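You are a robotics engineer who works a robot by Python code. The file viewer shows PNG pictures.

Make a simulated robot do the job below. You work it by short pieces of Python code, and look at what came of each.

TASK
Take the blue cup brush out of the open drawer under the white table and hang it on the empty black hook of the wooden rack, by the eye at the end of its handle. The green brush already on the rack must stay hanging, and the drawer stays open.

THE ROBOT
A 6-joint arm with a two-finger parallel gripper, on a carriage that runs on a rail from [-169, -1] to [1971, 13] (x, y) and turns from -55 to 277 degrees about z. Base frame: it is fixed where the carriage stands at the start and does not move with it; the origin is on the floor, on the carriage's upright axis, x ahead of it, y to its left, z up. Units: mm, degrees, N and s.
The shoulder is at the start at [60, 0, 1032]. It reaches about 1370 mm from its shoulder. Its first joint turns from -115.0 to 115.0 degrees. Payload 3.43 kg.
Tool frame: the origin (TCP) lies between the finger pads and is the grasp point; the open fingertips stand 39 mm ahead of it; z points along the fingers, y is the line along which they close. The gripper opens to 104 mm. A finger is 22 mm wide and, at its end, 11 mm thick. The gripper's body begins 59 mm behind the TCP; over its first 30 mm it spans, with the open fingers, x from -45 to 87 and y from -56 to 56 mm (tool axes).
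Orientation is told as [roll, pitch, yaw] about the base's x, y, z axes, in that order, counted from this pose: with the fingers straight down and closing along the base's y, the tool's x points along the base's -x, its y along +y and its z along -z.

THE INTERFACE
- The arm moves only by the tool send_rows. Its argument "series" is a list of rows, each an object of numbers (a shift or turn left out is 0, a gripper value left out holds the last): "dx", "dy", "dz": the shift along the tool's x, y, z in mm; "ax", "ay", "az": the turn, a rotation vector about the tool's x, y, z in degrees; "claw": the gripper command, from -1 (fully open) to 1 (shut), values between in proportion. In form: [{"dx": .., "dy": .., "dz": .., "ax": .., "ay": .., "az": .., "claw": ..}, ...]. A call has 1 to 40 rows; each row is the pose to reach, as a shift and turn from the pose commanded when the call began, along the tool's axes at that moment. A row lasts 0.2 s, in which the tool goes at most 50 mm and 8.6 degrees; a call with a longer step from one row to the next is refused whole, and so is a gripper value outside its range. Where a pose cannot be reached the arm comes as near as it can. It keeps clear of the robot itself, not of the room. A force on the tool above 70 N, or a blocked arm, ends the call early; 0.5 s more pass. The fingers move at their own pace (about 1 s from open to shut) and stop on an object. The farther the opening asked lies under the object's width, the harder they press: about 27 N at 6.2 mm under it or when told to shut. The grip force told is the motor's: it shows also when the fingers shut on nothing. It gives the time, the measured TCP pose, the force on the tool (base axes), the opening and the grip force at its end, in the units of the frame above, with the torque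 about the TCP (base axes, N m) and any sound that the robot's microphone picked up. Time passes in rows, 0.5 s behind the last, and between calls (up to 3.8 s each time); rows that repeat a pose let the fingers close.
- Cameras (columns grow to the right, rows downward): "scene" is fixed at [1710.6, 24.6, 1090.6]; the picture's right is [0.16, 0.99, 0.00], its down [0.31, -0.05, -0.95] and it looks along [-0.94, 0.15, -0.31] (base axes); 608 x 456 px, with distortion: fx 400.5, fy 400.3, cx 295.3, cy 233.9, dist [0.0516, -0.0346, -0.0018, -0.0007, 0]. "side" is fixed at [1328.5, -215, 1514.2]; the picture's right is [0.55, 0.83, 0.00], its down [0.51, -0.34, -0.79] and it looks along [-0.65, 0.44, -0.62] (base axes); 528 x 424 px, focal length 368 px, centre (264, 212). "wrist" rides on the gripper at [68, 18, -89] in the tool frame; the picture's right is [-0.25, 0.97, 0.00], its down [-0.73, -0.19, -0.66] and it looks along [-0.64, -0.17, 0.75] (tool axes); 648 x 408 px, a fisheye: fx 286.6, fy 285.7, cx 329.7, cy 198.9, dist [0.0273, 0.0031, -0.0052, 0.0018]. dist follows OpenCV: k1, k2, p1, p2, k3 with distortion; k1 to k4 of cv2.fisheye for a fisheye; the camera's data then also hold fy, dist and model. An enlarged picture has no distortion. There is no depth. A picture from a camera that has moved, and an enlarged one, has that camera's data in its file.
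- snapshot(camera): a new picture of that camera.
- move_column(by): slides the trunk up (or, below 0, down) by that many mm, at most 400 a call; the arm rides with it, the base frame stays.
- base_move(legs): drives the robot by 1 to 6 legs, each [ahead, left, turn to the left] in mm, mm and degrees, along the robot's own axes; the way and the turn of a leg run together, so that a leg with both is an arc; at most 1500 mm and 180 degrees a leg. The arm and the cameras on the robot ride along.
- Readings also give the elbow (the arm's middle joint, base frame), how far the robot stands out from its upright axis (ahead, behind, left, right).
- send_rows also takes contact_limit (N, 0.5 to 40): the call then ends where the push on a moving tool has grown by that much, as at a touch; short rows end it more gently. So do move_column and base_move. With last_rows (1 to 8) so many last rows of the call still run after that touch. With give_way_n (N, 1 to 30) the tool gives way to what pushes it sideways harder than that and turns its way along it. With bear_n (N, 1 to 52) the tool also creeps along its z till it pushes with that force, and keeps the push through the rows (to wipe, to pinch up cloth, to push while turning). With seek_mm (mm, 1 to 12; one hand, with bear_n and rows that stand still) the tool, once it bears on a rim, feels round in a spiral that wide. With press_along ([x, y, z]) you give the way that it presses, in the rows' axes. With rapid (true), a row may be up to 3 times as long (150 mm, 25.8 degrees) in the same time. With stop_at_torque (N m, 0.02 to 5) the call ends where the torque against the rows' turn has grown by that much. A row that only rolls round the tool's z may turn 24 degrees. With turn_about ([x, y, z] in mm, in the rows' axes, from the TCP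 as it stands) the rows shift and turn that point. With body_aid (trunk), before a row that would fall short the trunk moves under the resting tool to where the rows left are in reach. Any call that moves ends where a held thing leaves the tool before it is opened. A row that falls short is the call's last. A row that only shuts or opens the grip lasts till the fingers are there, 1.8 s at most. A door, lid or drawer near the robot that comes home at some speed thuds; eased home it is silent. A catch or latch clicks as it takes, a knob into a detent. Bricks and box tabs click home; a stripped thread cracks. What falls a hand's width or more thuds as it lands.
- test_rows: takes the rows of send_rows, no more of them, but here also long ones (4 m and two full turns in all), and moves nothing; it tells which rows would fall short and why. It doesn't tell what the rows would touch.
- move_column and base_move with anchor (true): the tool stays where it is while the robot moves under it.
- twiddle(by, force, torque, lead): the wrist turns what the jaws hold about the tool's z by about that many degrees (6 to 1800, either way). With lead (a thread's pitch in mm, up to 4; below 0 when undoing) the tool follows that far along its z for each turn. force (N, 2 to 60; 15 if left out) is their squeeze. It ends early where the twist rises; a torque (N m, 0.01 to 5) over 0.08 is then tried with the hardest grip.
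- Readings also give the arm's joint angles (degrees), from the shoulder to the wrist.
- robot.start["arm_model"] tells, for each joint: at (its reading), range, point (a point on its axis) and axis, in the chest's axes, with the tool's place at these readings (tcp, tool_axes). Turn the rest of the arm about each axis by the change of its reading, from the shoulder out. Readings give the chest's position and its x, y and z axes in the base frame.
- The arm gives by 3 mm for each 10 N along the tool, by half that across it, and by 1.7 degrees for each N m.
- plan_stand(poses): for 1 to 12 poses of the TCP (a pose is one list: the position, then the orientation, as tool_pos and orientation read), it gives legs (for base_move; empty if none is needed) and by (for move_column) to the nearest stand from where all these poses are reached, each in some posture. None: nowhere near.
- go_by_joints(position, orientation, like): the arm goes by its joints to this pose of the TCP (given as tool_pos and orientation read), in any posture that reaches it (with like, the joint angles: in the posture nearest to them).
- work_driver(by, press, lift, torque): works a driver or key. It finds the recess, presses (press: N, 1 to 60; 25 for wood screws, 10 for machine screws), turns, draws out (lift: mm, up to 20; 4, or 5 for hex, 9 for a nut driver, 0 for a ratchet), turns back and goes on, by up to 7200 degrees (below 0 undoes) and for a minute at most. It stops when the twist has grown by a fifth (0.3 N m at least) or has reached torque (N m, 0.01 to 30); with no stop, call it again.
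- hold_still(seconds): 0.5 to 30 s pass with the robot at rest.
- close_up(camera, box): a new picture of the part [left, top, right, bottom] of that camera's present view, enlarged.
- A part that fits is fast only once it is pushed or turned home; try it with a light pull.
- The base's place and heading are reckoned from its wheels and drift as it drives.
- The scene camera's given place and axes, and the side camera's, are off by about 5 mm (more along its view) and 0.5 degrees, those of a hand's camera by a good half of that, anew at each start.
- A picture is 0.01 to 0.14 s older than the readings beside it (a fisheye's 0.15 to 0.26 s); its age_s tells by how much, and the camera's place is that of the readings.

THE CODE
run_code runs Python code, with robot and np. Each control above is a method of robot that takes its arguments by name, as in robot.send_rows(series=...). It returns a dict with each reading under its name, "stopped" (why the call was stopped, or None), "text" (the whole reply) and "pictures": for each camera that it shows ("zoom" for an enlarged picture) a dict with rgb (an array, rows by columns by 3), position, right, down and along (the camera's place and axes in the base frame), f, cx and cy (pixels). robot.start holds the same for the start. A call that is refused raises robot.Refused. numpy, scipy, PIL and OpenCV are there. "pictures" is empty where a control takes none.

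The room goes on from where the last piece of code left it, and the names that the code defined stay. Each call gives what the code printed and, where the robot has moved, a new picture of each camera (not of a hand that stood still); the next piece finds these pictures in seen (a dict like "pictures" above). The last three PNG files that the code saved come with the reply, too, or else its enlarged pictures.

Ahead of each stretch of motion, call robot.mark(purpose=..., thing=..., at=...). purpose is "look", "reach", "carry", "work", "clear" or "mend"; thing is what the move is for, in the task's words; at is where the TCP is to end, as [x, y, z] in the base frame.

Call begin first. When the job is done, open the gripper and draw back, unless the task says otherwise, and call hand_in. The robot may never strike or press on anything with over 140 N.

Request:
begin()

```text
The code runs in /workdir/runs/start0.
time_s: 0.0
tool_pos: [966.0, -205.4, 1071.2]
orientation: [0.0, 0.0, 0.0]
ft_force: [-0.7, -0.9, -0.6]
moment: [-0.01, 0.01, -0.01]
finger_gap: 103.9
gripper_force: 0.2
joint angles: [12.7, 44.4, 0.0, 78.1, 0.0, 57.6, -12.7]
elbow: [561.3, -112.9, 1491.7]
trunk travel left (down, up): [-647.0, 343.0]
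robot x, y, heading: [-2.1, -0.0, 0.1]
stands out: [2202.0, 400.0, 399.0, 271.0]
chest position: [0.9, -0.8, 1032.5]
chest axes: [[1.0, 0.0, 0.0], [0.0, 1.0, 0.0], [0.0, 0.0, 1.0]]
at 0 s; pictures: scene, wrist, side
```

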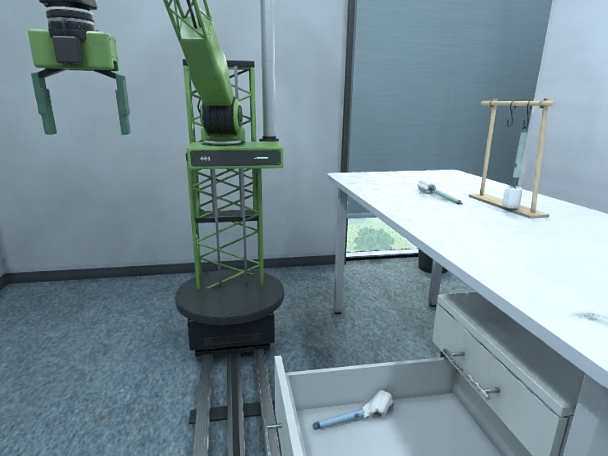

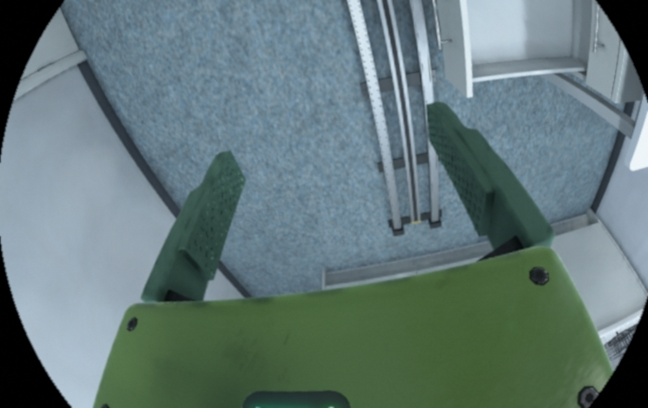

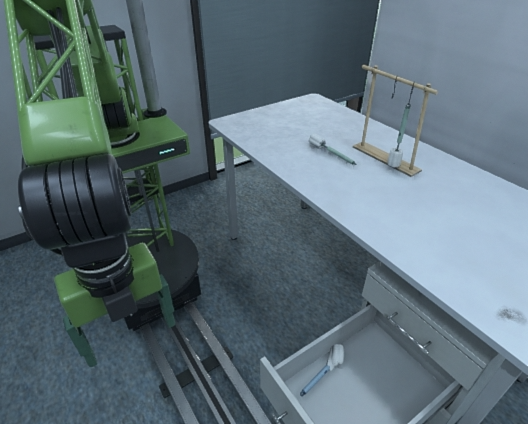

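```python
print(robot.start['arm_model'])
print({k:v for k,v in robot.start.items() if k not in ('pictures','arm_model','text')})
from PIL import Image
Z={}
for n,c,b in [('sb','scene',[300,370,410,452]),('db','side',[280,330,380,410]),('sr','scene',[450,90,610,230])]:
    r=robot.close_up(camera=c,box=b); p=r['pictures']['zoom']; Z[n]=p
    print(n,{k:v for k,v in p.items() if k!='rgb'},p['rgb'].shape)
    Image.fromarray(p['rgb']).save(n+'.png')
```

```text
{'at': [12.75, 44.36, 0.0, 78.05, 0.0, 57.59, -12.75], 'range': [[-112.0, 112.0], [-18.0, 155.0], [0.0, 0.0], [2.0, 147.0], [-164.0, 164.0], [-115.0, 115.0], [-172.0, 172.0]], 'point': [[60.0, 0.0, -100.0], [60.0, 0.0, 0.0], [201.1, -31.9, 148.0], [562.9, -113.8, 460.9], [708.3, -146.7, 421.2], [965.9, -204.9, 253.6], [965.9, -204.9, 183.6]], 'axis': [[0.0, 0.0, -1.0], [0.2207, 0.9754, 0.0], [0.0, 0.0, 0.0], [0.2207, 0.9754, 0.0], [0.8235, -0.1863, -0.5359], [0.2206, 0.9754, 0.0], [0.0001, -0.0001, -1.0]], 'slides': [False, False, False, False, False, False, False], 'tcp': [965.9, -205.0, 39.1], 'tool_axes': [[-1.0, 0.0, -0.0001], [0.0, 1.0, -0.0001], [0.0001, -0.0001, -1.0]]}
{'stopped': None, 'time_s': 0.0, 'tool_pos': [966.0, -205.4, 1071.2], 'orientation': [0.0, 0.0, 0.0], 'ft_force': [-0.7, -0.9, -0.6], 'moment': [-0.01, 0.01, -0.01], 'finger_gap': 103.9, 'gripper_force': 0.2, 'joint angles': [12.7, 44.4, 0.0, 78.1, 0.0, 57.6, -12.7], 'elbow': [561.3, -112.9, 1491.7], 'trunk travel left (down, up)': [-647.0, 343.0], 'robot x, y, heading': [-2.1, -0.0, 0.1], 'stands out': [2202.0, 400.0, 399.0, 271.0], 'chest position': [0.9, -0.8, 1032.5], 'chest axes': [[1.0, 0.0, 0.0], [0.0, 1.0, 0.0], [0.0, 0.0, 1.0]]}
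sb {'position': array([1710.6,   24.6, 1090.6]), 'right': array([0.1612, 0.9869, 0.    ]), 'down': array([ 0.309 , -0.0505, -0.9497]), 'along': array([-0.9373,  0.1531, -0.3131]), 'f': 2229.9, 'cx': -26.5, 'cy': -751.5, 'age_s': 0.04} (454, 608, 3)
db {'position': array([1328.5, -215. , 1514.2]), 'right': array([0.554 , 0.8325, 0.    ]), 'down': array([ 0.5144, -0.3424, -0.7862]), 'along': array([-0.6545,  0.4356, -0.6179]), 'f': 1943.1, 'cx': -84.5, 'cy': -622.2, 'age_s': 0.035} (424, 528, 3)
Traceback (most recent call last):
  File "code1", line 6, in <module>
    r=robot.close_up(camera=c,box=b); p=r['pictures']['zoom']; Z[n]=p
Refused: 610 is not a number from 0 to 608
at 0 s; pictures: sb.png, db.png
```

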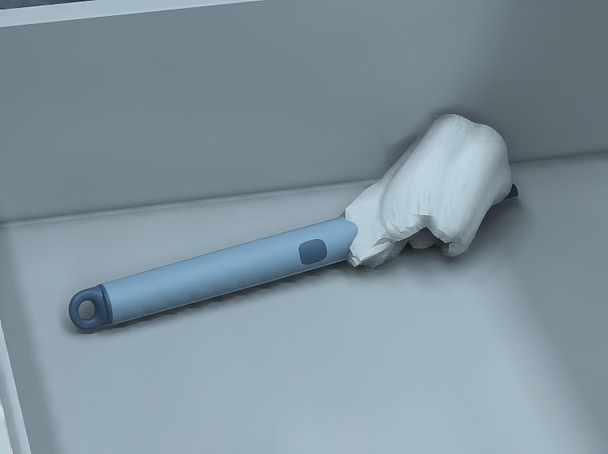

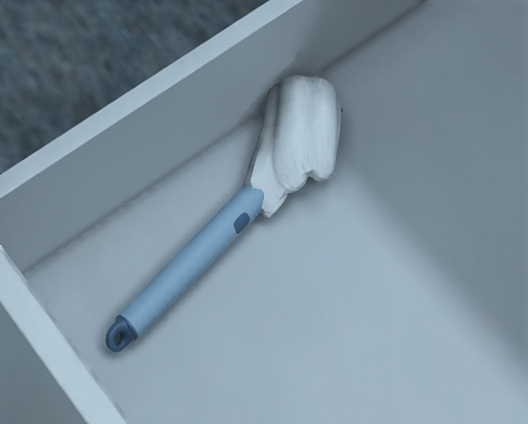

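```python
for n,c,b in [('sr','scene',[410,85,580,230]),('dr','side',[295,55,450,185]),('sh','scene',[485,92,550,142])]:
    r=robot.close_up(camera=c,box=b); p=r['pictures']['zoom']; Z[n]=p
    print(n,{k:v for k,v in p.items() if k!='rgb'},p['rgb'].shape)
    Image.fromarray(p['rgb']).save(n+'.png')
```

```text
sr {'position': array([1710.6,   24.6, 1090.6]), 'right': array([0.1612, 0.9869, 0.    ]), 'down': array([ 0.309 , -0.0505, -0.9497]), 'along': array([-0.9373,  0.1531, -0.3131]), 'f': 1265.8, 'cx': -318.7, 'cy': 465.4, 'age_s': 0.04} (454, 608, 3)
dr {'position': array([1328.5, -215. , 1514.2]), 'right': array([0.554 , 0.8325, 0.    ]), 'down': array([ 0.5144, -0.3424, -0.7862]), 'along': array([-0.6545,  0.4356, -0.6179]), 'f': 1200.3, 'cx': -89.9, 'cy': 512.1, 'age_s': 0.035} (424, 528, 3)
sh {'position': array([1710.6,   24.6, 1090.6]), 'right': array([0.1612, 0.9869, 0.    ]), 'down': array([ 0.309 , -0.0505, -0.9497]), 'along': array([-0.9373,  0.1531, -0.3131]), 'f': 3668.1, 'cx': -1701.9, 'cy': 1280.0, 'age_s': 0.04} (454, 608, 3)
at 0 s; pictures: sr.png, dr.png, sh.png
```

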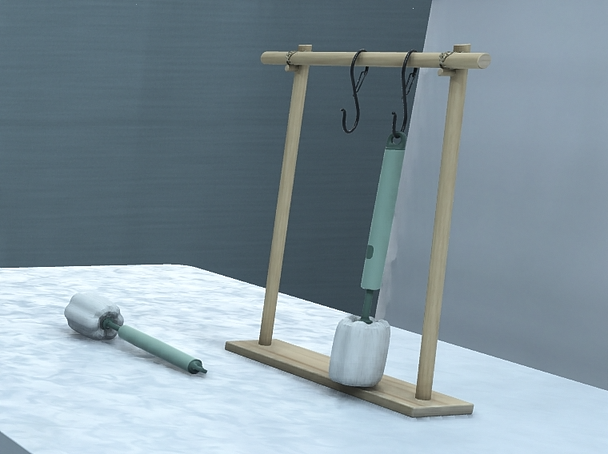

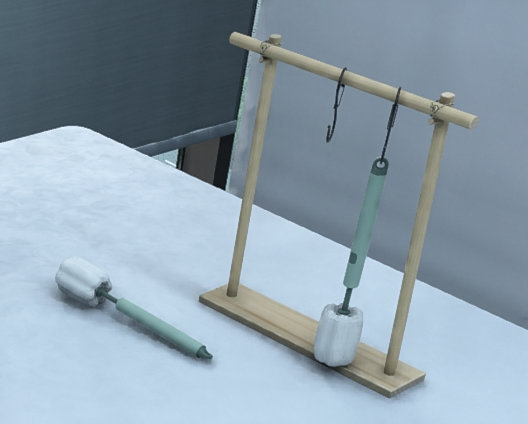

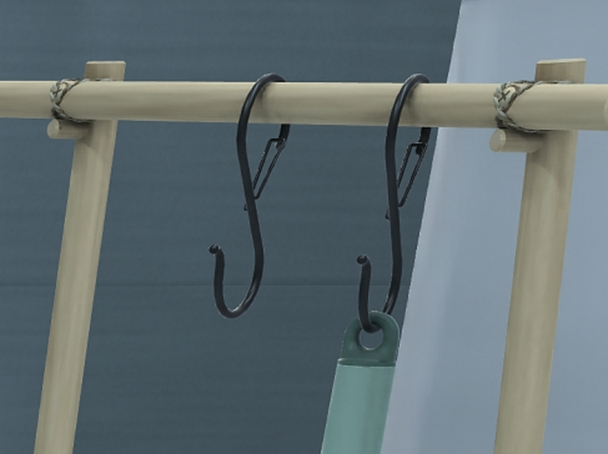

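```python
for n,c,b in [('dh','side',[375,68,430,112]),('sb2','scene',[352,385,402,423]),('db2','side',[313,338,363,378])]:
    r=robot.close_up(camera=c,box=b); p=r['pictures']['zoom']; Z[n]=p
    print(n,{k:v for k,v in p.items() if k!='rgb'},p['rgb'].shape)
    Image.fromarray(p['rgb']).save(n+'.png')
```

```text
dh {'position': array([1328.5, -215. , 1514.2]), 'right': array([0.554 , 0.8325, 0.    ]), 'down': array([ 0.5144, -0.3424, -0.7862]), 'along': array([-0.6545,  0.4356, -0.6179]), 'f': 3532.8, 'cx': -1065.6, 'cy': 1383.2, 'age_s': 0.035} (424, 528, 3)
sb2 {'position': array([1710.6,   24.6, 1090.6]), 'right': array([0.1612, 0.9869, 0.    ]), 'down': array([ 0.309 , -0.0505, -0.9497]), 'along': array([-0.9373,  0.1531, -0.3131]), 'f': 4840.3, 'cx': -676.5, 'cy': -1814.7, 'age_s': 0.04} (454, 608, 3)
db2 {'position': array([1328.5, -215. , 1514.2]), 'right': array([0.554 , 0.8325, 0.    ]), 'down': array([ 0.5144, -0.3424, -0.7862]), 'along': array([-0.6545,  0.4356, -0.6179]), 'f': 3886.1, 'cx': -517.4, 'cy': -1329.8, 'age_s': 0.035} (424, 528, 3)
at 0 s; pictures: dh.png, sb2.png, db2.png
```

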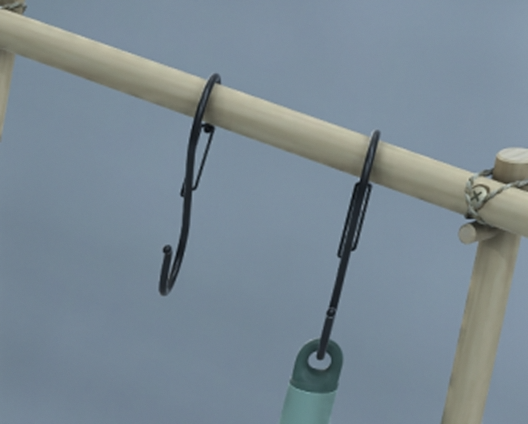

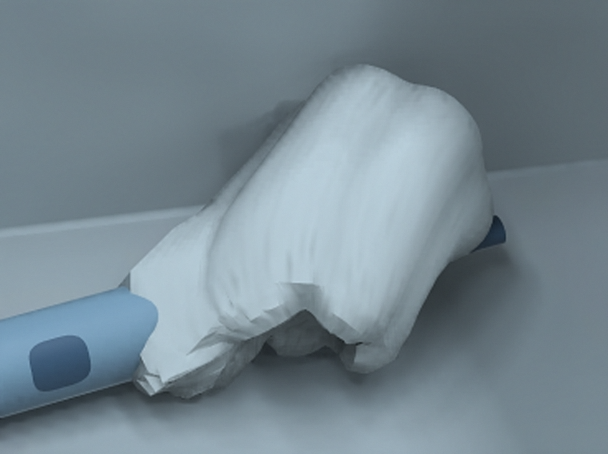

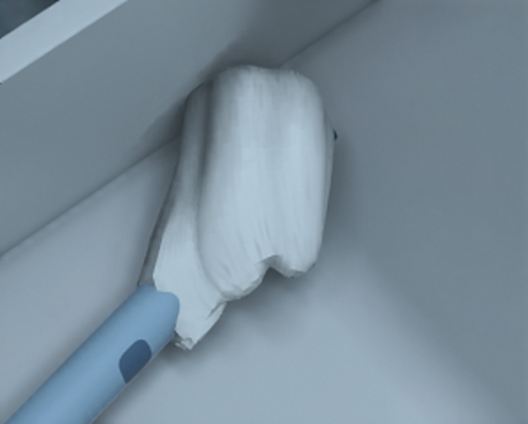

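```python
np.set_printoptions(precision=1,suppress=True)
import cv2
def ray(p,u,v):
    if p.get('dist') is not None:
        K=np.array([[p['f'],0,p['cx']],[0,p.get('fy',p['f']),p['cy']],[0,0,1.]])
        pt=np.array([[[u,v]]],float)
        if 'fish' in str(p.get('model')): x,y=cv2.fisheye.undistortPoints(pt,K,np.array(p['dist'],float))[0,0]
        else: x,y=cv2.undistortPoints(pt,K,np.array(p['dist'],float))[0,0]
    else: x=(u-p['cx'])/p['f']; y=(v-p['cy'])/p['f']
    d=x*np.array(p['right'])+y*np.array(p['down'])+np.array(p['along'])
    return np.array(p['position'],float),d/np.linalg.norm(d)
def tri(*obs):
    A=np.zeros((3,3));b=np.zeros(3);R=[]
    for p,u,v in obs:
        o,d=ray(Z[p] if isinstance(p,str) else p,u,v);M=np.eye(3)-np.outer(d,d);A+=M;b+=M@o;R.append((o,M))
    x=np.linalg.solve(A,b)
    return x,np.array([np.linalg.norm(M@(x-o)) for o,M in R])
def atz(p,u,v,z):
    o,d=ray(Z[p] if isinstance(p,str) else p,u,v); return o+d*(z-o[2])/d[2]
def proj(p,X):
    p=Z[p] if isinstance(p,str) else p
    q=np.array(X,float)-p['position']; c=np.array([q@p['right'],q@p['down'],q@p['along']])
    if p.get('dist') is not None:
        K=np.array([[p['f'],0,p['cx']],[0,p.get('fy',p['f']),p['cy']],[0,0,1.]])
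        if 'fish' in str(p.get('model')): return cv2.fisheye.projectPoints(c.reshape(1,1,3),np.zeros(3),np.zeros(3),K,np.array(p['dist'],float))[0][0,0]
        return cv2.projectPoints(c.reshape(1,1,3),np.zeros(3),np.zeros(3),K,np.array(p['dist'],float))[0][0,0]
    return np.array([p['cx']+p['f']*c[0]/c[2],p['cy']+p['f']*c[1]/c[2]])
Z['S']=robot.start['pictures']['scene'];Z['D']=robot.start['pictures']['side'];Z['W']=robot.start['pictures']['wrist']
print({k:v for k,v in Z['W'].items() if k!='rgb'})
for n,o in dict(eye=[('sb',87,309),('db',118,337)],btn=[('sb',313,251),('db',242,222)],tip=[('sb2',503,229),('db2',336,134)],
  hooktip=[('sh',214,249),('dh',167,249)],hookbot=[('sh',230,314),('dh',165,292)],hooktop=[('sh',271,77),('dh',215,76)],
  gtip=[('sh',362,260),('dh',331,312)],geye=[('sh',371,338),('dh',319,360)],gtop=[('sh',418,77),('dh',376,133)],
  barL=[('sr',263,58),('dr',232,38)],barR=[('sr',485,61),('dr',474,122)],
  baseA=[('sr',225,343),('dr',199,297)],baseB=[('sr',415,408),('dr',390,392)],baseC=[('sr',473,405),('dr',425,374)],
  lyingend=[('sr',206,372),('dr',213,358)],
  tabcorner=[('S',328,174),('D',209,121)],
  drfront=[('S',277,357),('D',263,358)],
  drback=[('S',447,359),('D',372,307)],
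  drfloorcorner=[('sb',0,224),('db',23,274)],
  ).items():
    print(n,*tri(*o))
```

```text
{'position': array([ 898. , -187.9, 1159. ]), 'right': array([ 0.3,  1. , -0. ]), 'down': array([ 0.7, -0.2,  0.7]), 'along': array([ 0.6, -0.2, -0.8]), 'f': 286.6, 'cx': 329.7, 'cy': 198.9, 'fy': 285.7, 'dist': array([ 0.,  0., -0.,  0.]), 'model': 'fisheye', 'age_s': 0.231}
eye [920.8 205.4 318.2] [0.3 0.3]
btn [909.2 314.9 323.9] [0.5 0.5]
tip [886.7 423.5 323.7] [0.8 0.8]
hooktip [ 492.1  906.  1028. ] [4.1 4.1]
hookbot [ 483.   922.8 1005. ] [4.3 4.3]
hooktop [ 481.5  925.7 1085.9] [3.7 3.7]
gtip [ 568.2  906.1 1028. ] [3.9 3.9]
geye [ 556.   924.  1001.7] [3.8 3.8]
gtop [ 555.4  925.2 1085.8] [4. 4.]
barL [ 315.3  923.9 1077.1] [4. 4.]
barR [ 648.5  926.3 1076.8] [3.9 3.9]
baseA [347.  904.9 752.4] [3.8 3.8]
baseB [642.9 926.1 752.2] [4.1 4.1]
baseC [639.6 993.6 751.8] [3.4 3.4]
lyingend [470.1 807.7 751.3] [3.2 3.2]
tabcorner [-247.4  508.9  743.5] [2.6 2.6]
drfront [813.1 123.5 453. ] [1. 1.]
drback [847.8 581.7 416.8] [4.9 4.9]
drfloorcorner [855.8 179.1 313.6] [2.3 2.3]
at 0 s; pictures: none, as the robot has not moved
```

```python
def zoom(n,c,b,save=True):
    r=robot.close_up(camera=c,box=[int(round(x)) for x in b]); p=r['pictures']['zoom']; Z[n]=p
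    print(n,p['f'],p['cx'],p['cy'],p['rgb'].shape)
    if save: Image.fromarray(p['rgb']).save(n+'.png')
    return p
zoom('se','scene',[305,411,341,438]);zoom('de','side',[291,377,326,405]);zoom('sl','scene',[412,170,472,215]);
```

```text
se 6271.9 -127.5 -2737.4 (454, 608, 3)
de 5551.6 -407.3 -2488.3 (424, 528, 3)
sl 4055.6 -1171.9 643.0 (454, 608, 3)
at 0 s; pictures: se.png, de.png, sl.png
```

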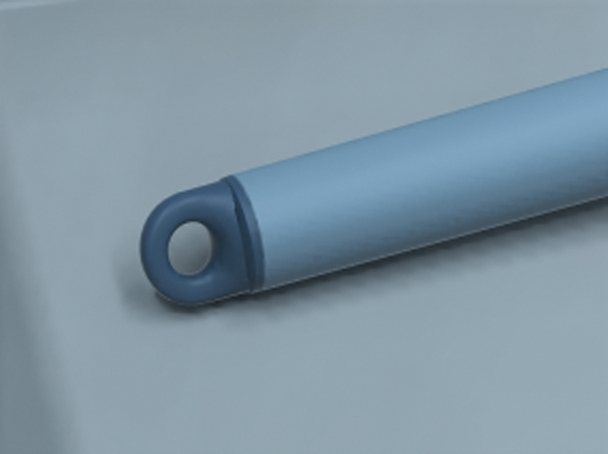

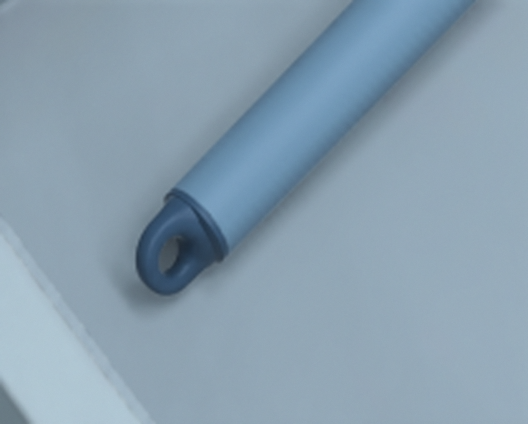

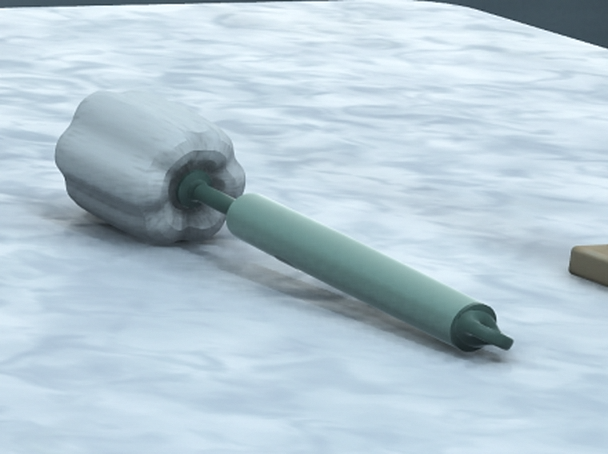

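```python
zoom('sd','scene',[262,310,462,456]);zoom('dd','side',[250,295,410,424]);zoom('sg','scene',[0,10,170,150]);
```

```text
sd 1225.5 101.7 -225.3 (454, 608, 3)
dd 1209.6 47.1 -272.8 (424, 528, 3)
sg 1319.0 983.1 724.1 (454, 608, 3)
at 0 s; pictures: sd.png, dd.png, sg.png
```

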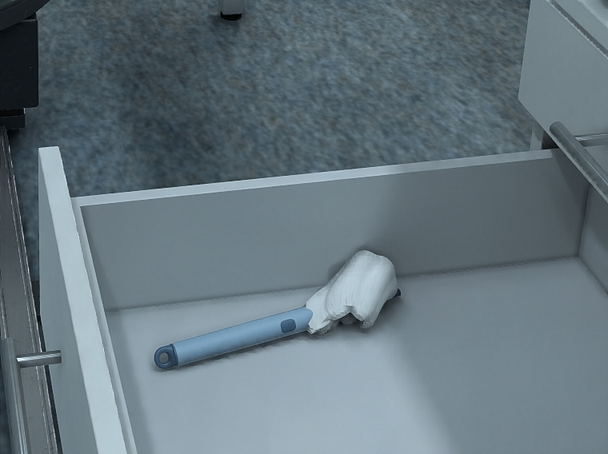

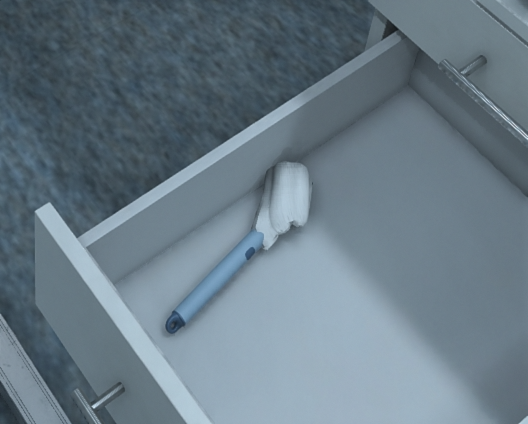

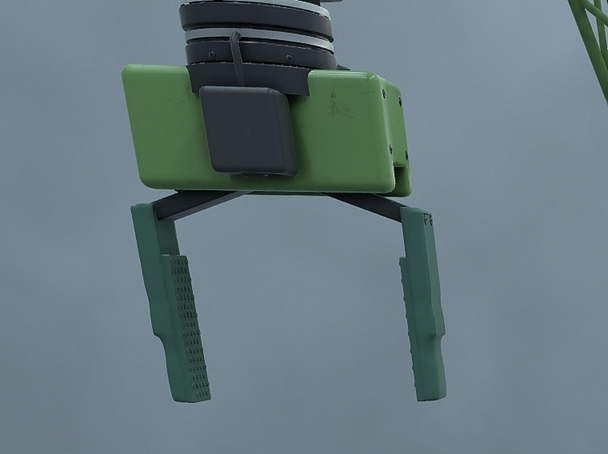

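```python
for n,o in dict(frontTopOut=[('sd',39,148),('dd',35,211)],frontTopIn=[('sd',58,147),('dd',49,203)],wallInFront=[('sd',80,205),('dd',86,247)],
  wallInBack=[('sd',553,157),('dd',402,39)],floorBack=[('sd',578,256),('dd',408,84)],eye=[('se',190,248),('de',169,254)],
  cap=[('se',250,233),('de',203,220)]).items(): print(n,*tri(*o))
from scipy.spatial.transform import Rotation as Rot, Slerp
R0=np.diag([-1.,1,-1])
def Rof(o): return Rot.from_euler('xyz',o,degrees=True).as_matrix()@R0
def oof(R): return Rot.from_matrix(R@R0.T).as_euler('xyz',degrees=True)
# handle axis from edge planes
def plane(p,a,b):
    o,d1=ray(Z[p] if isinstance(p,str) else p,*a);_,d2=ray(Z[p] if isinstance(p,str) else p,*b);n=np.cross(d1,d2);return o,n/np.linalg.norm(n)
_,n1=plane('sb',(87,309),(313.5,246));_,n2=plane('db',(118,337),(235,216));a=np.cross(n1,n2);a/=np.linalg.norm(a);print(a*100)
P=np.array(robot.start['tool_pos']);R=Rof(robot.start['orientation'])
for t in [(-11,52,39),(-11,-52,39),(11,-52,39),(-11,63,39),(-11,-52,0)]: print(t,proj('sg',P+R@np.array(t)),proj('W',P+R@np.array(t)))
print(atz('D',528,375,743),atz('D',350,232,743),atz('S',608,372,743))
```

```text
frontTopOut [811.7 115.9 454.2] [0.8 0.8]
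frontTopIn [811.6 132.1 453.1] [1.2 1.2]
wallInFront [854.4 145.2 424.5] [0.8 0.8]
wallInBack [848.2 576.4 417.8] [0.8 0.8]
floorBack [848.1 615.7 304.7] [0.8 0.8]
eye [920.6 205.1 317.5] [0.4 0.4]
cap [919.  215.5 317.5] [0.2 0.2]
[ 16.7 -98.6  -1.4]
(-11, 52, 39) [411.8 408.8] [433.2 136.5]
(-11, -52, 39) [193.8 411.7] [246.4 176.9]
(11, -52, 39) [210.8 408. ] [229.6 144.9]
(-11, 63, 39) [434.3 408.5] [453.  132.9]
(-11, -52, 0) [179.  330.7] [228.7 227.1]
[1305.2  488.4  743. ] [748.2 498.9 743. ] [1323.8  512.9  743. ]
at 0 s; pictures: none, as the robot has not moved
```

```python
def unit(v): v=np.array(v,float); return v/np.linalg.norm(v)
UP=np.array([0,0,1.])
last=robot.start
cmdP=np.array(last['tool_pos'],float);cmdR=Rof(last['orientation'])
def rows_of(poses,claws=None):
    rows=[]
    for i,(p,R) in enumerate(poses):
        d=cmdR.T@(p-cmdP);r=Rot.from_matrix(cmdR.T@R).as_rotvec(degrees=True)
        row=dict(dx=d[0],dy=d[1],dz=d[2],ax=r[0],ay=r[1],az=r[2]);row={k:round(float(v),3) for k,v in row.items()}
        if claws is not None and claws[i] is not None: row['claw']=float(claws[i])
        rows.append(row)
    return rows
def ease(n):
    t=np.arange(1,n+1)/n; return t*t*(3-2*t)
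def rint(Ra,Rb,s): return Ra@Rot.from_rotvec(s*Rot.from_matrix(Ra.T@Rb).as_rotvec()).as_matrix()
def line(p,R,n): return [(cmdP+s*(p-cmdP),rint(cmdR,R,s)) for s in ease(n)]
def send(poses,claws=None,**kw):
    global last,cmdP,cmdR
    last=robot.send_rows(series=rows_of(poses,claws),**kw)
    if last['stopped']: cmdP=np.array(last['tool_pos'],float);cmdR=Rof(last['orientation'])
    else: cmdP,cmdR=poses[-1][0].copy(),poses[-1][1].copy()
    print(last['text']);print('cmd',cmdP,oof(cmdR));return last
ax=unit([-0.167,0.986,0.0]);nn=unit([0.986,0.167,0]);th=np.radians(12)
zt=-(np.sin(th)*nn+np.cos(th)*UP);Rg=np.column_stack([ax,np.cross(zt,ax),zt])
G=np.array([920.6,205.1,318.5])+72*ax
pre=G-zt*(39+65)
poses=line(pre,Rg,26);claws=list(np.clip(np.linspace(-1,1.0,26),-1,0.27))
print(oof(Rg),pre);print(robot.test_rows(series=rows_of(poses,claws))['text'])
```

```text
[-12.    0.  -80.4] [929.9 279.7 420.2]
every row is in reach
at 0 s; pictures: scene, wrist, side
```

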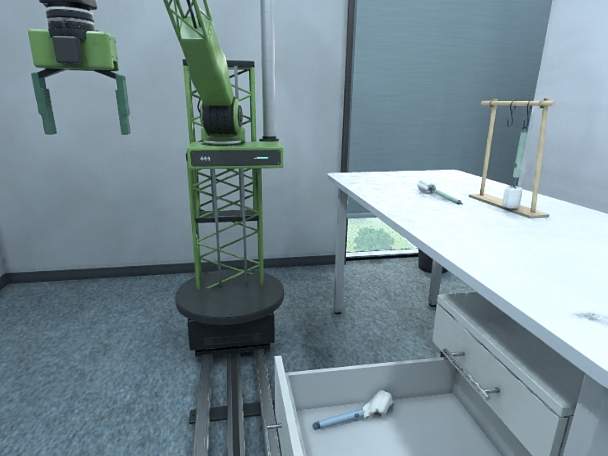

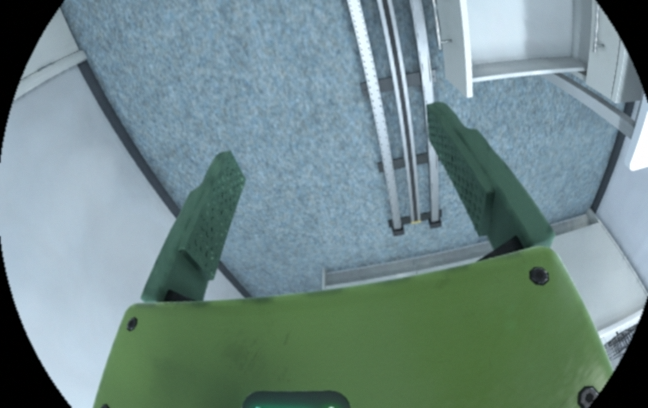

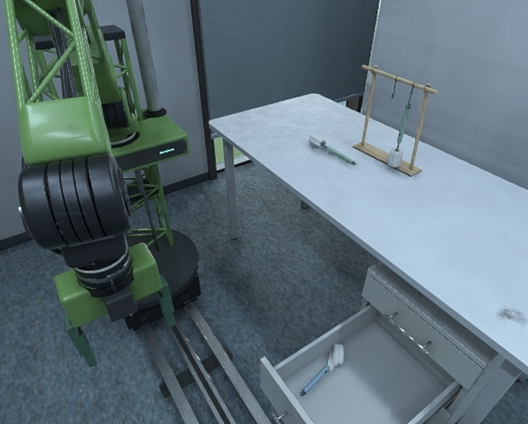

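```python
def bez(pts,s):
    pts=[np.array(p,float) for p in pts]
    while len(pts)>1: pts=[a+(b-a)*s for a,b in zip(pts[:-1],pts[1:])]
    return pts[0]
def curve(ctrl,R,n,rs=lambda s:s):
    pts=[cmdP]+list(ctrl);t=np.linspace(0,1,400);C=np.array([bez(pts,x) for x in t])
    L=np.r_[0,np.cumsum(np.linalg.norm(np.diff(C,axis=0),axis=1))]
    return [(bez(pts,np.interp(s*L[-1],L,t)),rint(cmdR,R,rs(s))) for s in ease(n)]
poses=curve([pre-zt*260,pre],Rg,28,lambda s:min(1,s/0.9));claws=list(np.clip(np.linspace(-1,1.0,28),-1,0.27))
robot.mark(purpose='reach',thing='blue cup brush',at=[float(x) for x in G-zt*33])
send(poses,claws);
Z['W1']=robot.snapshot(camera='wrist')['pictures']['wrist']
zoom('w1','wrist',[200,60,440,260]);zoom('s1','scene',[290,335,410,440]);
```

```text
time_s: 6.1
tool_pos: [929.1, 279.2, 418.8]
orientation: [-12.2, 0.1, -80.5]
ft_force: [1.2, -0.5, 0.0]
moment: [0.01, 0.01, -0.01]
finger_gap: 37.7
gripper_force: 0.2
joint angles: [-17.4, 88.3, 0.0, 62.2, 2.6, 41.5, 95.7]
elbow: [722.3, 207.6, 1005.5]
joints allow a turn about the tool's z of: [70.0, -260.0]
trunk travel left (down, up): [-647.0, 343.0]
robot x, y, heading: [-2.1, -0.0, 0.1]
stands out: [2202.0, 400.0, 399.0, 247.0]
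chest position: [1.0, -0.8, 1032.5]
chest axes: [[1.0, 0.0, -0.0001], [0.0, 1.0, 0.0], [0.0001, 0.0, 1.0]]
cmd [929.9 279.7 420.2] [-12.    0.  -80.4]
w1 673.7 353.5 435.6 (648, 648, 3)
s1 1753.2 65.6 -440.9 (454, 608, 3)
at 6 s; pictures: scene, wrist, side, w1.png, s1.png
```

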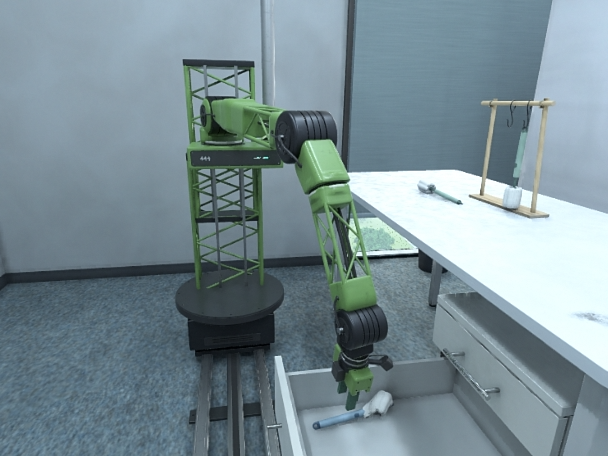

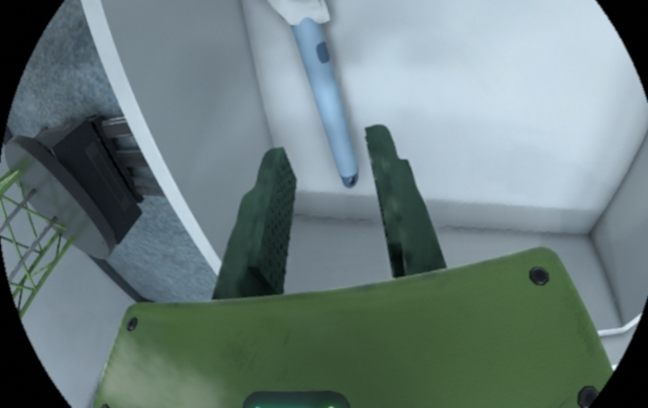

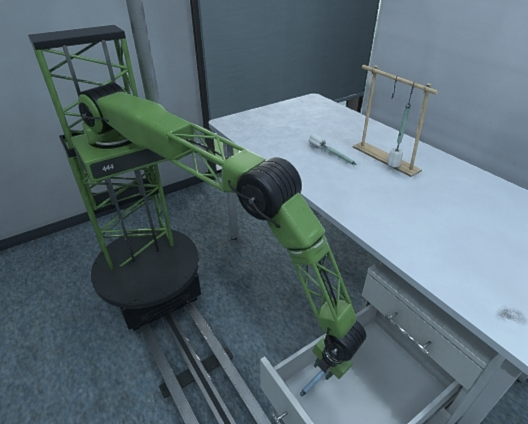

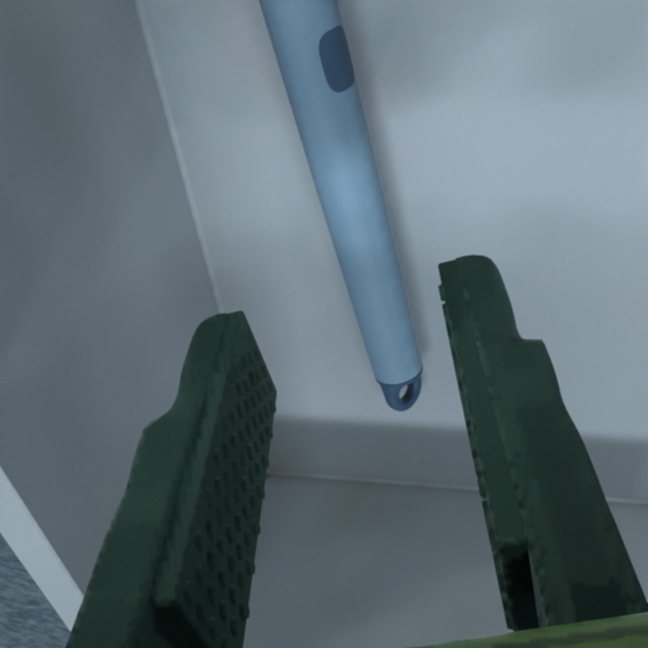

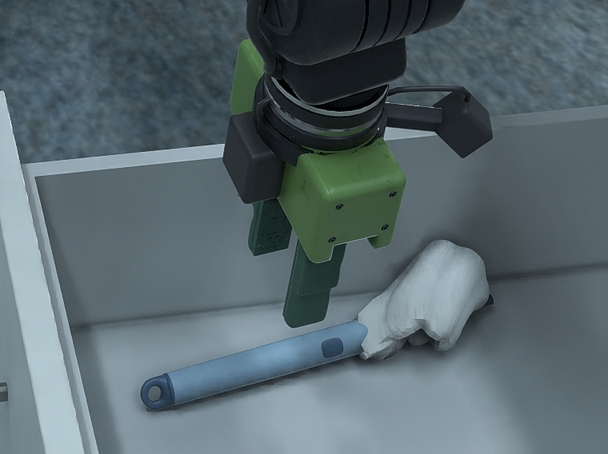

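```python
def meas(): return np.array(last['tool_pos'],float),Rof(last['orientation'])
P,R=meas();POSE={'1':(P,R)}
def tool(X): P,R=meas(); return R.T@(X-P)
for t in [(11,-18.85,39),(-11,-18.85,39),(11,18.85,39),(11,29.85,39),(-11,29.85,39)]: print(t,proj('w1',P+R@np.array(t)),proj('s1',P+R@np.array(t)))
e,r=tri(('w1',403,392),('se',190,248),('de',169,254));print(e,r,tool(e))
b,r=tri(('w1',337,59),('sb',313,251),('db',242,222));print(b,r,tool(b))
f,r=tri(('w1',276,390),('s1',254,256));print('fingertip',tool(f),r)
f,r=tri(('w1',243,311),('s1',290,247));print('fingertip',tool(f),r)
# handle edges in the wrist view
g=Z['w1']['rgb'].astype(float)
def edges(img,v,u0,u1):
    s=img[v-1:v+2,u0:u1].mean(0);c=(s[:,2]-s[:,0])/(s.sum(1));t=(np.percentile(c,10)+np.percentile(c,80))/2;i=np.where(c>t)[0];return u0+i[0]-.5,u0+i[-1]+.5
E=[(v,)+edges(g,v,int(230+v*.29),int(365+v*.2)) for v in (10,110,160,210,260,310,360)];print(E)
o,nl=plane('w1',(E[0][1],E[0][0]),(E[-1][1],E[-1][0]));_,nr=plane('w1',(E[0][2],E[0][0]),(E[-1][2],E[-1][0]))
a=unit(np.cross(nl,nr));ang=np.arccos(nl@nr);print('axis tool',R.T@a*100,'dist for r=8.7',8.7/np.sin(ang/2))
m=unit(np.cross(unit(nl+nr),a));m*=np.sign(m@R[:,2]);c=o+m*8.7/np.sin(ang/2);c=c-a*(tool(c)[0]/(R.T@a)[0]);print(tool(c),c,tool(o))
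```

```text
(11, -18.85, 39) [249.5 271.2] [284.2 258.8]
(-11, -18.85, 39) [283.4 356.7] [249.6 267.4]
(11, 18.85, 39) [429.3 226.9] [312.  313.3]
(11, 29.85, 39) [485.  213.2] [320.5 329.8]
(-11, 29.85, 39) [498.1 309. ] [284.7 339.2]
[921.3 203.9 320.4] [2.1 1.9 0.4] [-73.2   1.1 100.3]
[911.1 312.3 328.2] [2.3 2.4 0.2] [35.5  7.1 91.2]
fingertip [-10.6 -18.5  27.2] [1.2 1.2]
fingertip [ 10.9 -17.2  24.6] [1.6 1.6]
[(10, np.float64(261.5), np.float64(338.5)), (110, np.float64(292.5), np.float64(362.5)), (160, np.float64(306.5), np.float64(375.5)), (210, np.float64(322.5), np.float64(386.5)), (260, np.float64(337.5), np.float64(397.5)), (310, np.float64(353.5), np.float64(409.5)), (360, np.float64(369.5), np.float64(420.5))]
axis tool [-99.3  -0.8  11.4] dist for r=8.7 182.32466591823217
[ -0.   -1.  102.1] [906.8 275.6 319.3] [ 69.2  18.3 -88.5]
at 6 s; pictures: none, as the robot has not moved
```

```python
def atplane(p,u,v,axis,val,pose):
    P,R=pose;o,d=ray(Z[p],u,v);o=R.T@(o-P);d=R.T@d;return o+d*(val-o[axis])/d[axis]
POSE['0']=(np.array(robot.start['tool_pos']),Rof(robot.start['orientation']))
print(atplane('w1',243,311,0,11,POSE['1']),atplane('w1',439,263,0,11,POSE['1']),atplane('w1',276,390,0,-11,POSE['1']),atplane('w1',492,258,0,11,POSE['1']))
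print(atplane('W',229.5,151,0,11,POSE['0']),atplane('W',427.5,105,0,11,POSE['0']),atplane('W',245,178,0,-11,POSE['0']))
print(atplane('s1',287,329,1,29,POSE['1']),atplane('s1',325,319,1,29,POSE['1']),atplane('s1',254,256,1,-18.85,POSE['1']),atplane('s1',290,247,1,-18.85,POSE['1']))
print('handle',atplane('s1',154.5,393,1,0,POSE['1']),atplane('s1',270,361,1,0,POSE['1']))
Image.fromarray(cv2.resize(Z['W']['rgb'][80:230,190:480],None,fx=3,fy=3,interpolation=cv2.INTER_CUBIC)).save('a.png')
zoom('d1','side',[285,335,375,407]);
```

```text
[ 11.  -18.2  22.8] [11.  19.2 23.4] [-11.  -19.5  26.7] [11.  28.3 20.7]
[ 11.  -49.7  31.8] [11.  48.3 31.5] [-11.  -52.7  38.3]
[-10.3  29.   31.6] [13.  29.  31.5] [ -9.5 -18.9  29.6] [ 13.3 -18.9  29.5]
handle [-70.8   0.  104.5] [  2.2   0.  103.3]
d1 2159.0 -123.2 -720.8 (424, 528, 3)
at 6 s; pictures: a.png, d1.png
```

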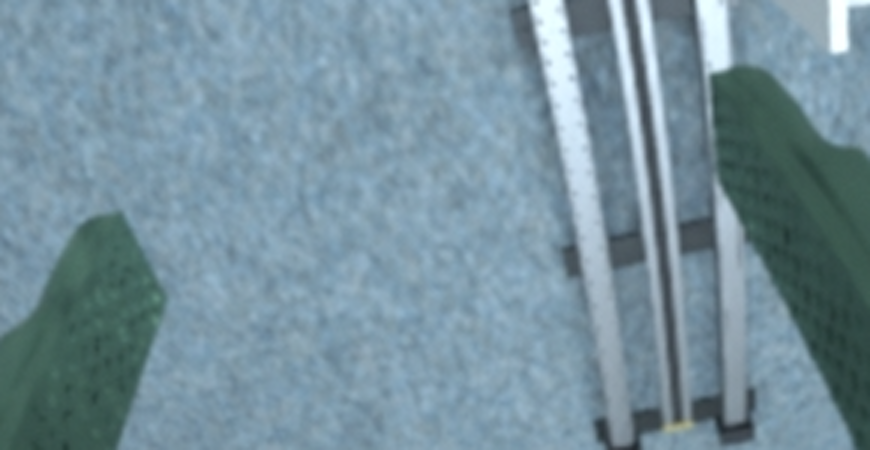

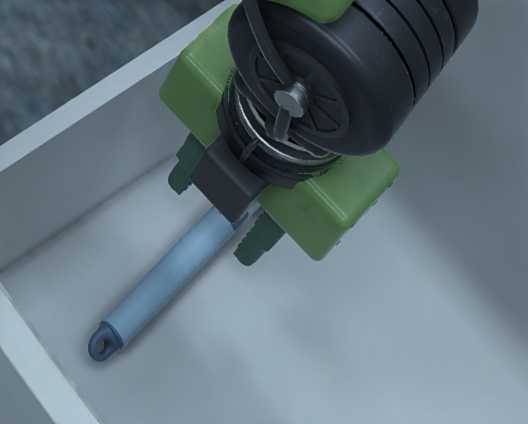

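```python
tgt=cmdP+cmdR@np.array([0,0,80.])
robot.mark(purpose='reach',thing='blue cup brush',at=[float(x) for x in tgt])
n=16
poses=[(cmdP+(tgt-cmdP)*s,cmdR) for s in np.r_[np.linspace(0,0.9,15)[1:],0.94,0.97,0.99,1.0]]
send(poses,[0.48]*len(poses),contact_limit=4);
zoom('w2','wrist',[230,40,450,300]);zoom('s2','scene',[300,360,410,445]);
```

```text
time_s: 10.1
tool_pos: [913.1, 277.3, 341.5]
orientation: [-12.2, 0.1, -80.5]
ft_force: [0.1, 0.3, 0.5]
moment: [-0.01, -0.01, -0.04]
finger_gap: 26.6
gripper_force: 0.0
joint angles: [-17.6, 94.2, 0.0, 57.8, 2.7, 40.0, 95.7]
elbow: [712.7, 210.0, 937.4]
joints allow a turn about the tool's z of: [70.0, -260.0]
trunk travel left (down, up): [-647.0, 343.0]
robot x, y, heading: [-2.1, -0.0, 0.1]
stands out: [2202.0, 400.0, 399.0, 247.0]
chest position: [0.9, -0.8, 1032.5]
chest axes: [[1.0, 0.0, 0.0], [0.0, 1.0, 0.0], [0.0, 0.0, 1.0]]
cmd [913.5 276.9 342. ] [-12.    0.  -80.4]
w2 619.3 294.9 406.0 (648, 648, 3)
s2 2168.0 -17.5 -679.3 (454, 608, 3)
at 10 s; pictures: scene, wrist, side, w2.png, s2.png
```

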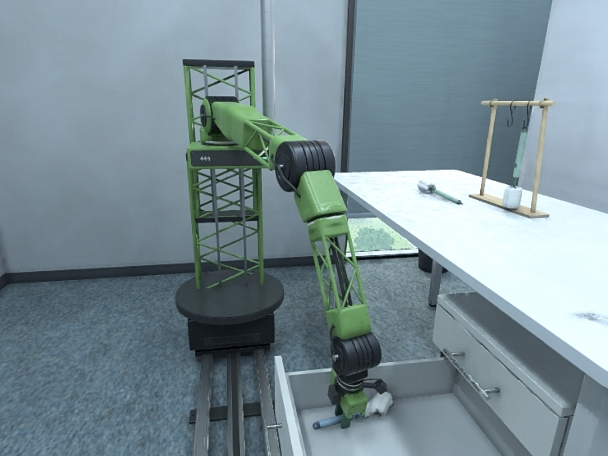

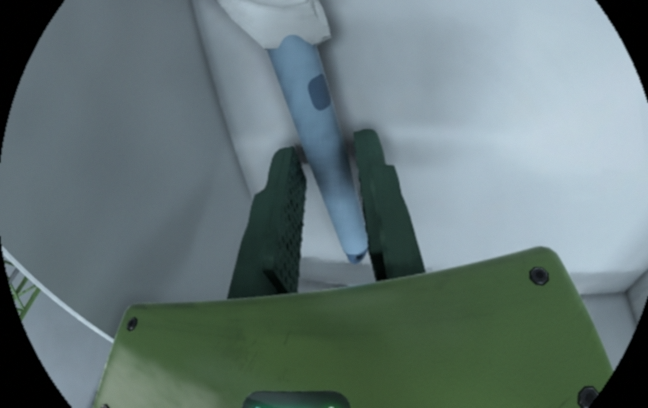

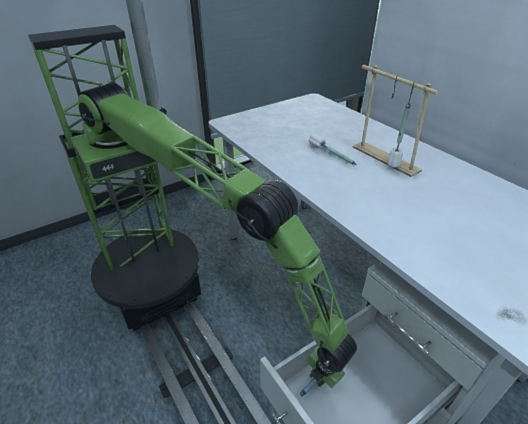

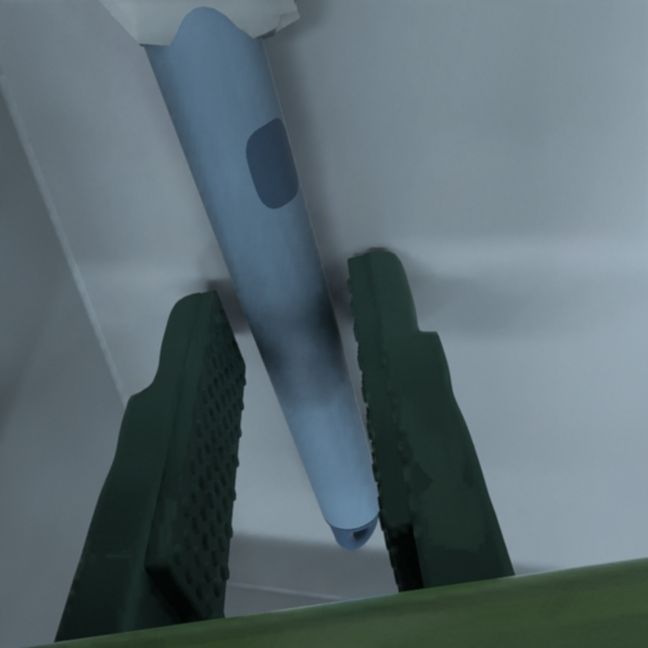

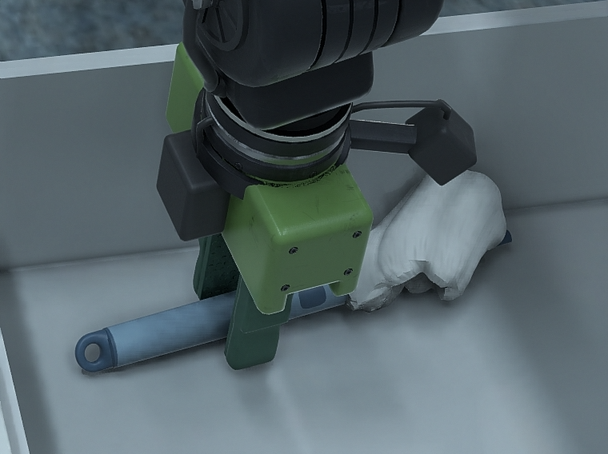

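```python
POSE['2']=meas()
tgt=cmdP+cmdR@np.array([0,0,2.2])
robot.mark(purpose='reach',thing='blue cup brush',at=[float(x) for x in tgt])
poses=[(cmdP+(tgt-cmdP)*s,cmdR) for s in (0.4,0.8,1,1)]
send(poses,[0.6,0.72,1,1]);POSE['3']=meas()
zoom('w3','wrist',[230,40,450,300]);zoom('s3','scene',[300,360,410,445]);
```

```text
time_s: 11.5
tool_pos: [913.4, 277.5, 340.1]
orientation: [-12.0, -0.1, -80.4]
ft_force: [0.1, 0.6, 2.0]
moment: [-0.11, -0.01, 0.01]
finger_gap: 18.1
gripper_force: 23.2
joint angles: [-17.6, 94.2, 0.0, 58.0, 2.4, 39.8, 96.1]
elbow: [712.5, 206.9, 936.3]
joints allow a turn about the tool's z of: [70.0, -260.0]
trunk travel left (down, up): [-647.0, 343.0]
robot x, y, heading: [-2.1, -0.0, 0.1]
stands out: [2202.0, 400.0, 399.0, 247.0]
chest position: [0.8, -0.8, 1032.5]
chest axes: [[1.0, 0.0, 0.0001], [0.0, 1.0, 0.0], [-0.0001, 0.0, 1.0]]
cmd [913.  276.8 339.8] [-12.    0.  -80.4]
w3 619.3 294.9 406.0 (648, 648, 3)
s3 2168.0 -17.5 -679.3 (454, 608, 3)
at 12 s; pictures: scene, wrist, side, w3.png, s3.png
```

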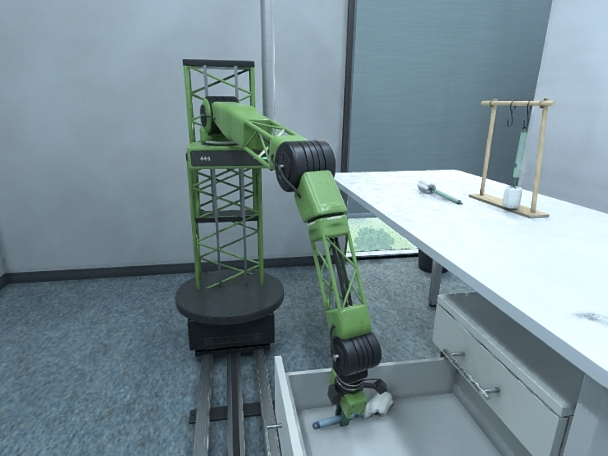

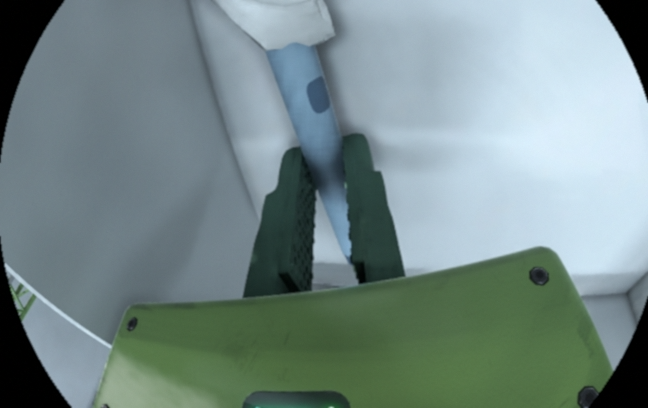

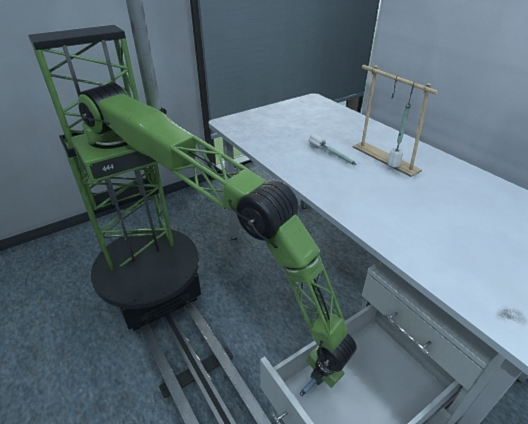

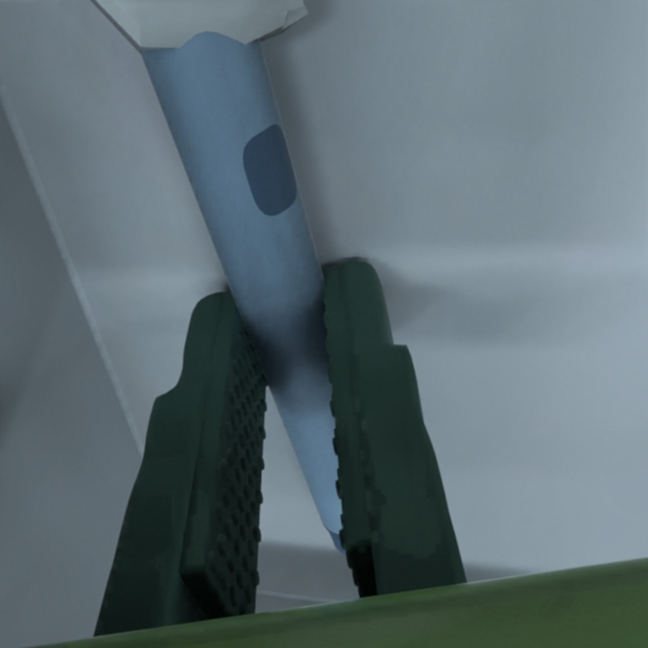

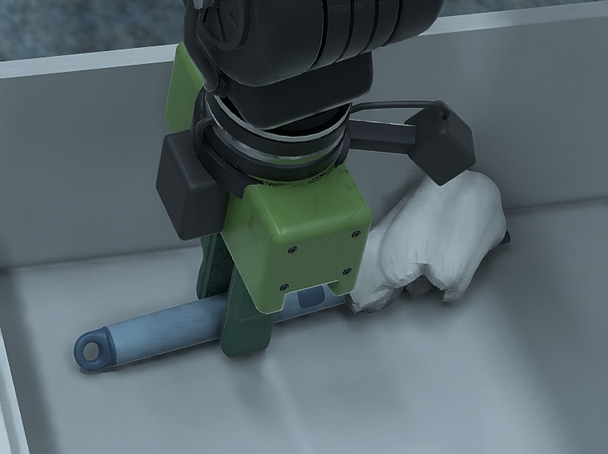

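```python
tgt=cmdP+np.array([18,0,70.])
robot.mark(purpose='carry',thing='blue cup brush',at=[float(x) for x in tgt])
send([(cmdP+(tgt-cmdP)*s,cmdR) for s in np.linspace(0,1,16)[1:]],contact_limit=7);POSE['4']=meas()
zoom('w4','wrist',[200,0,460,300]);zoom('s4','scene',[300,345,420,440]);
```

```text
time_s: 15.5
tool_pos: [930.9, 277.4, 409.3]
orientation: [-12.0, 0.0, -80.5]
ft_force: [0.3, 0.0, -1.2]
moment: [0.01, 0.01, -0.01]
finger_gap: 18.1
gripper_force: 24.0
joint angles: [-17.3, 89.1, 0.0, 61.3, 2.5, 41.5, 95.7]
elbow: [720.4, 205.2, 996.7]
joints allow a turn about the tool's z of: [70.0, -260.0]
trunk travel left (down, up): [-647.0, 343.0]
robot x, y, heading: [-2.1, -0.0, 0.1]
stands out: [2202.0, 400.0, 399.0, 247.0]
chest position: [1.0, -0.8, 1032.5]
chest axes: [[1.0, 0.0, -0.0001], [0.0, 1.0, 0.0], [0.0001, 0.0, 1.0]]
cmd [931.  276.8 409.8] [-12.    0.  -80.4]
w4 504.2 323.0 449.0 (648, 648, 3)
s4 1937.8 -7.5 -535.1 (454, 608, 3)
at 16 s; pictures: scene, wrist, side, w4.png, s4.png
```

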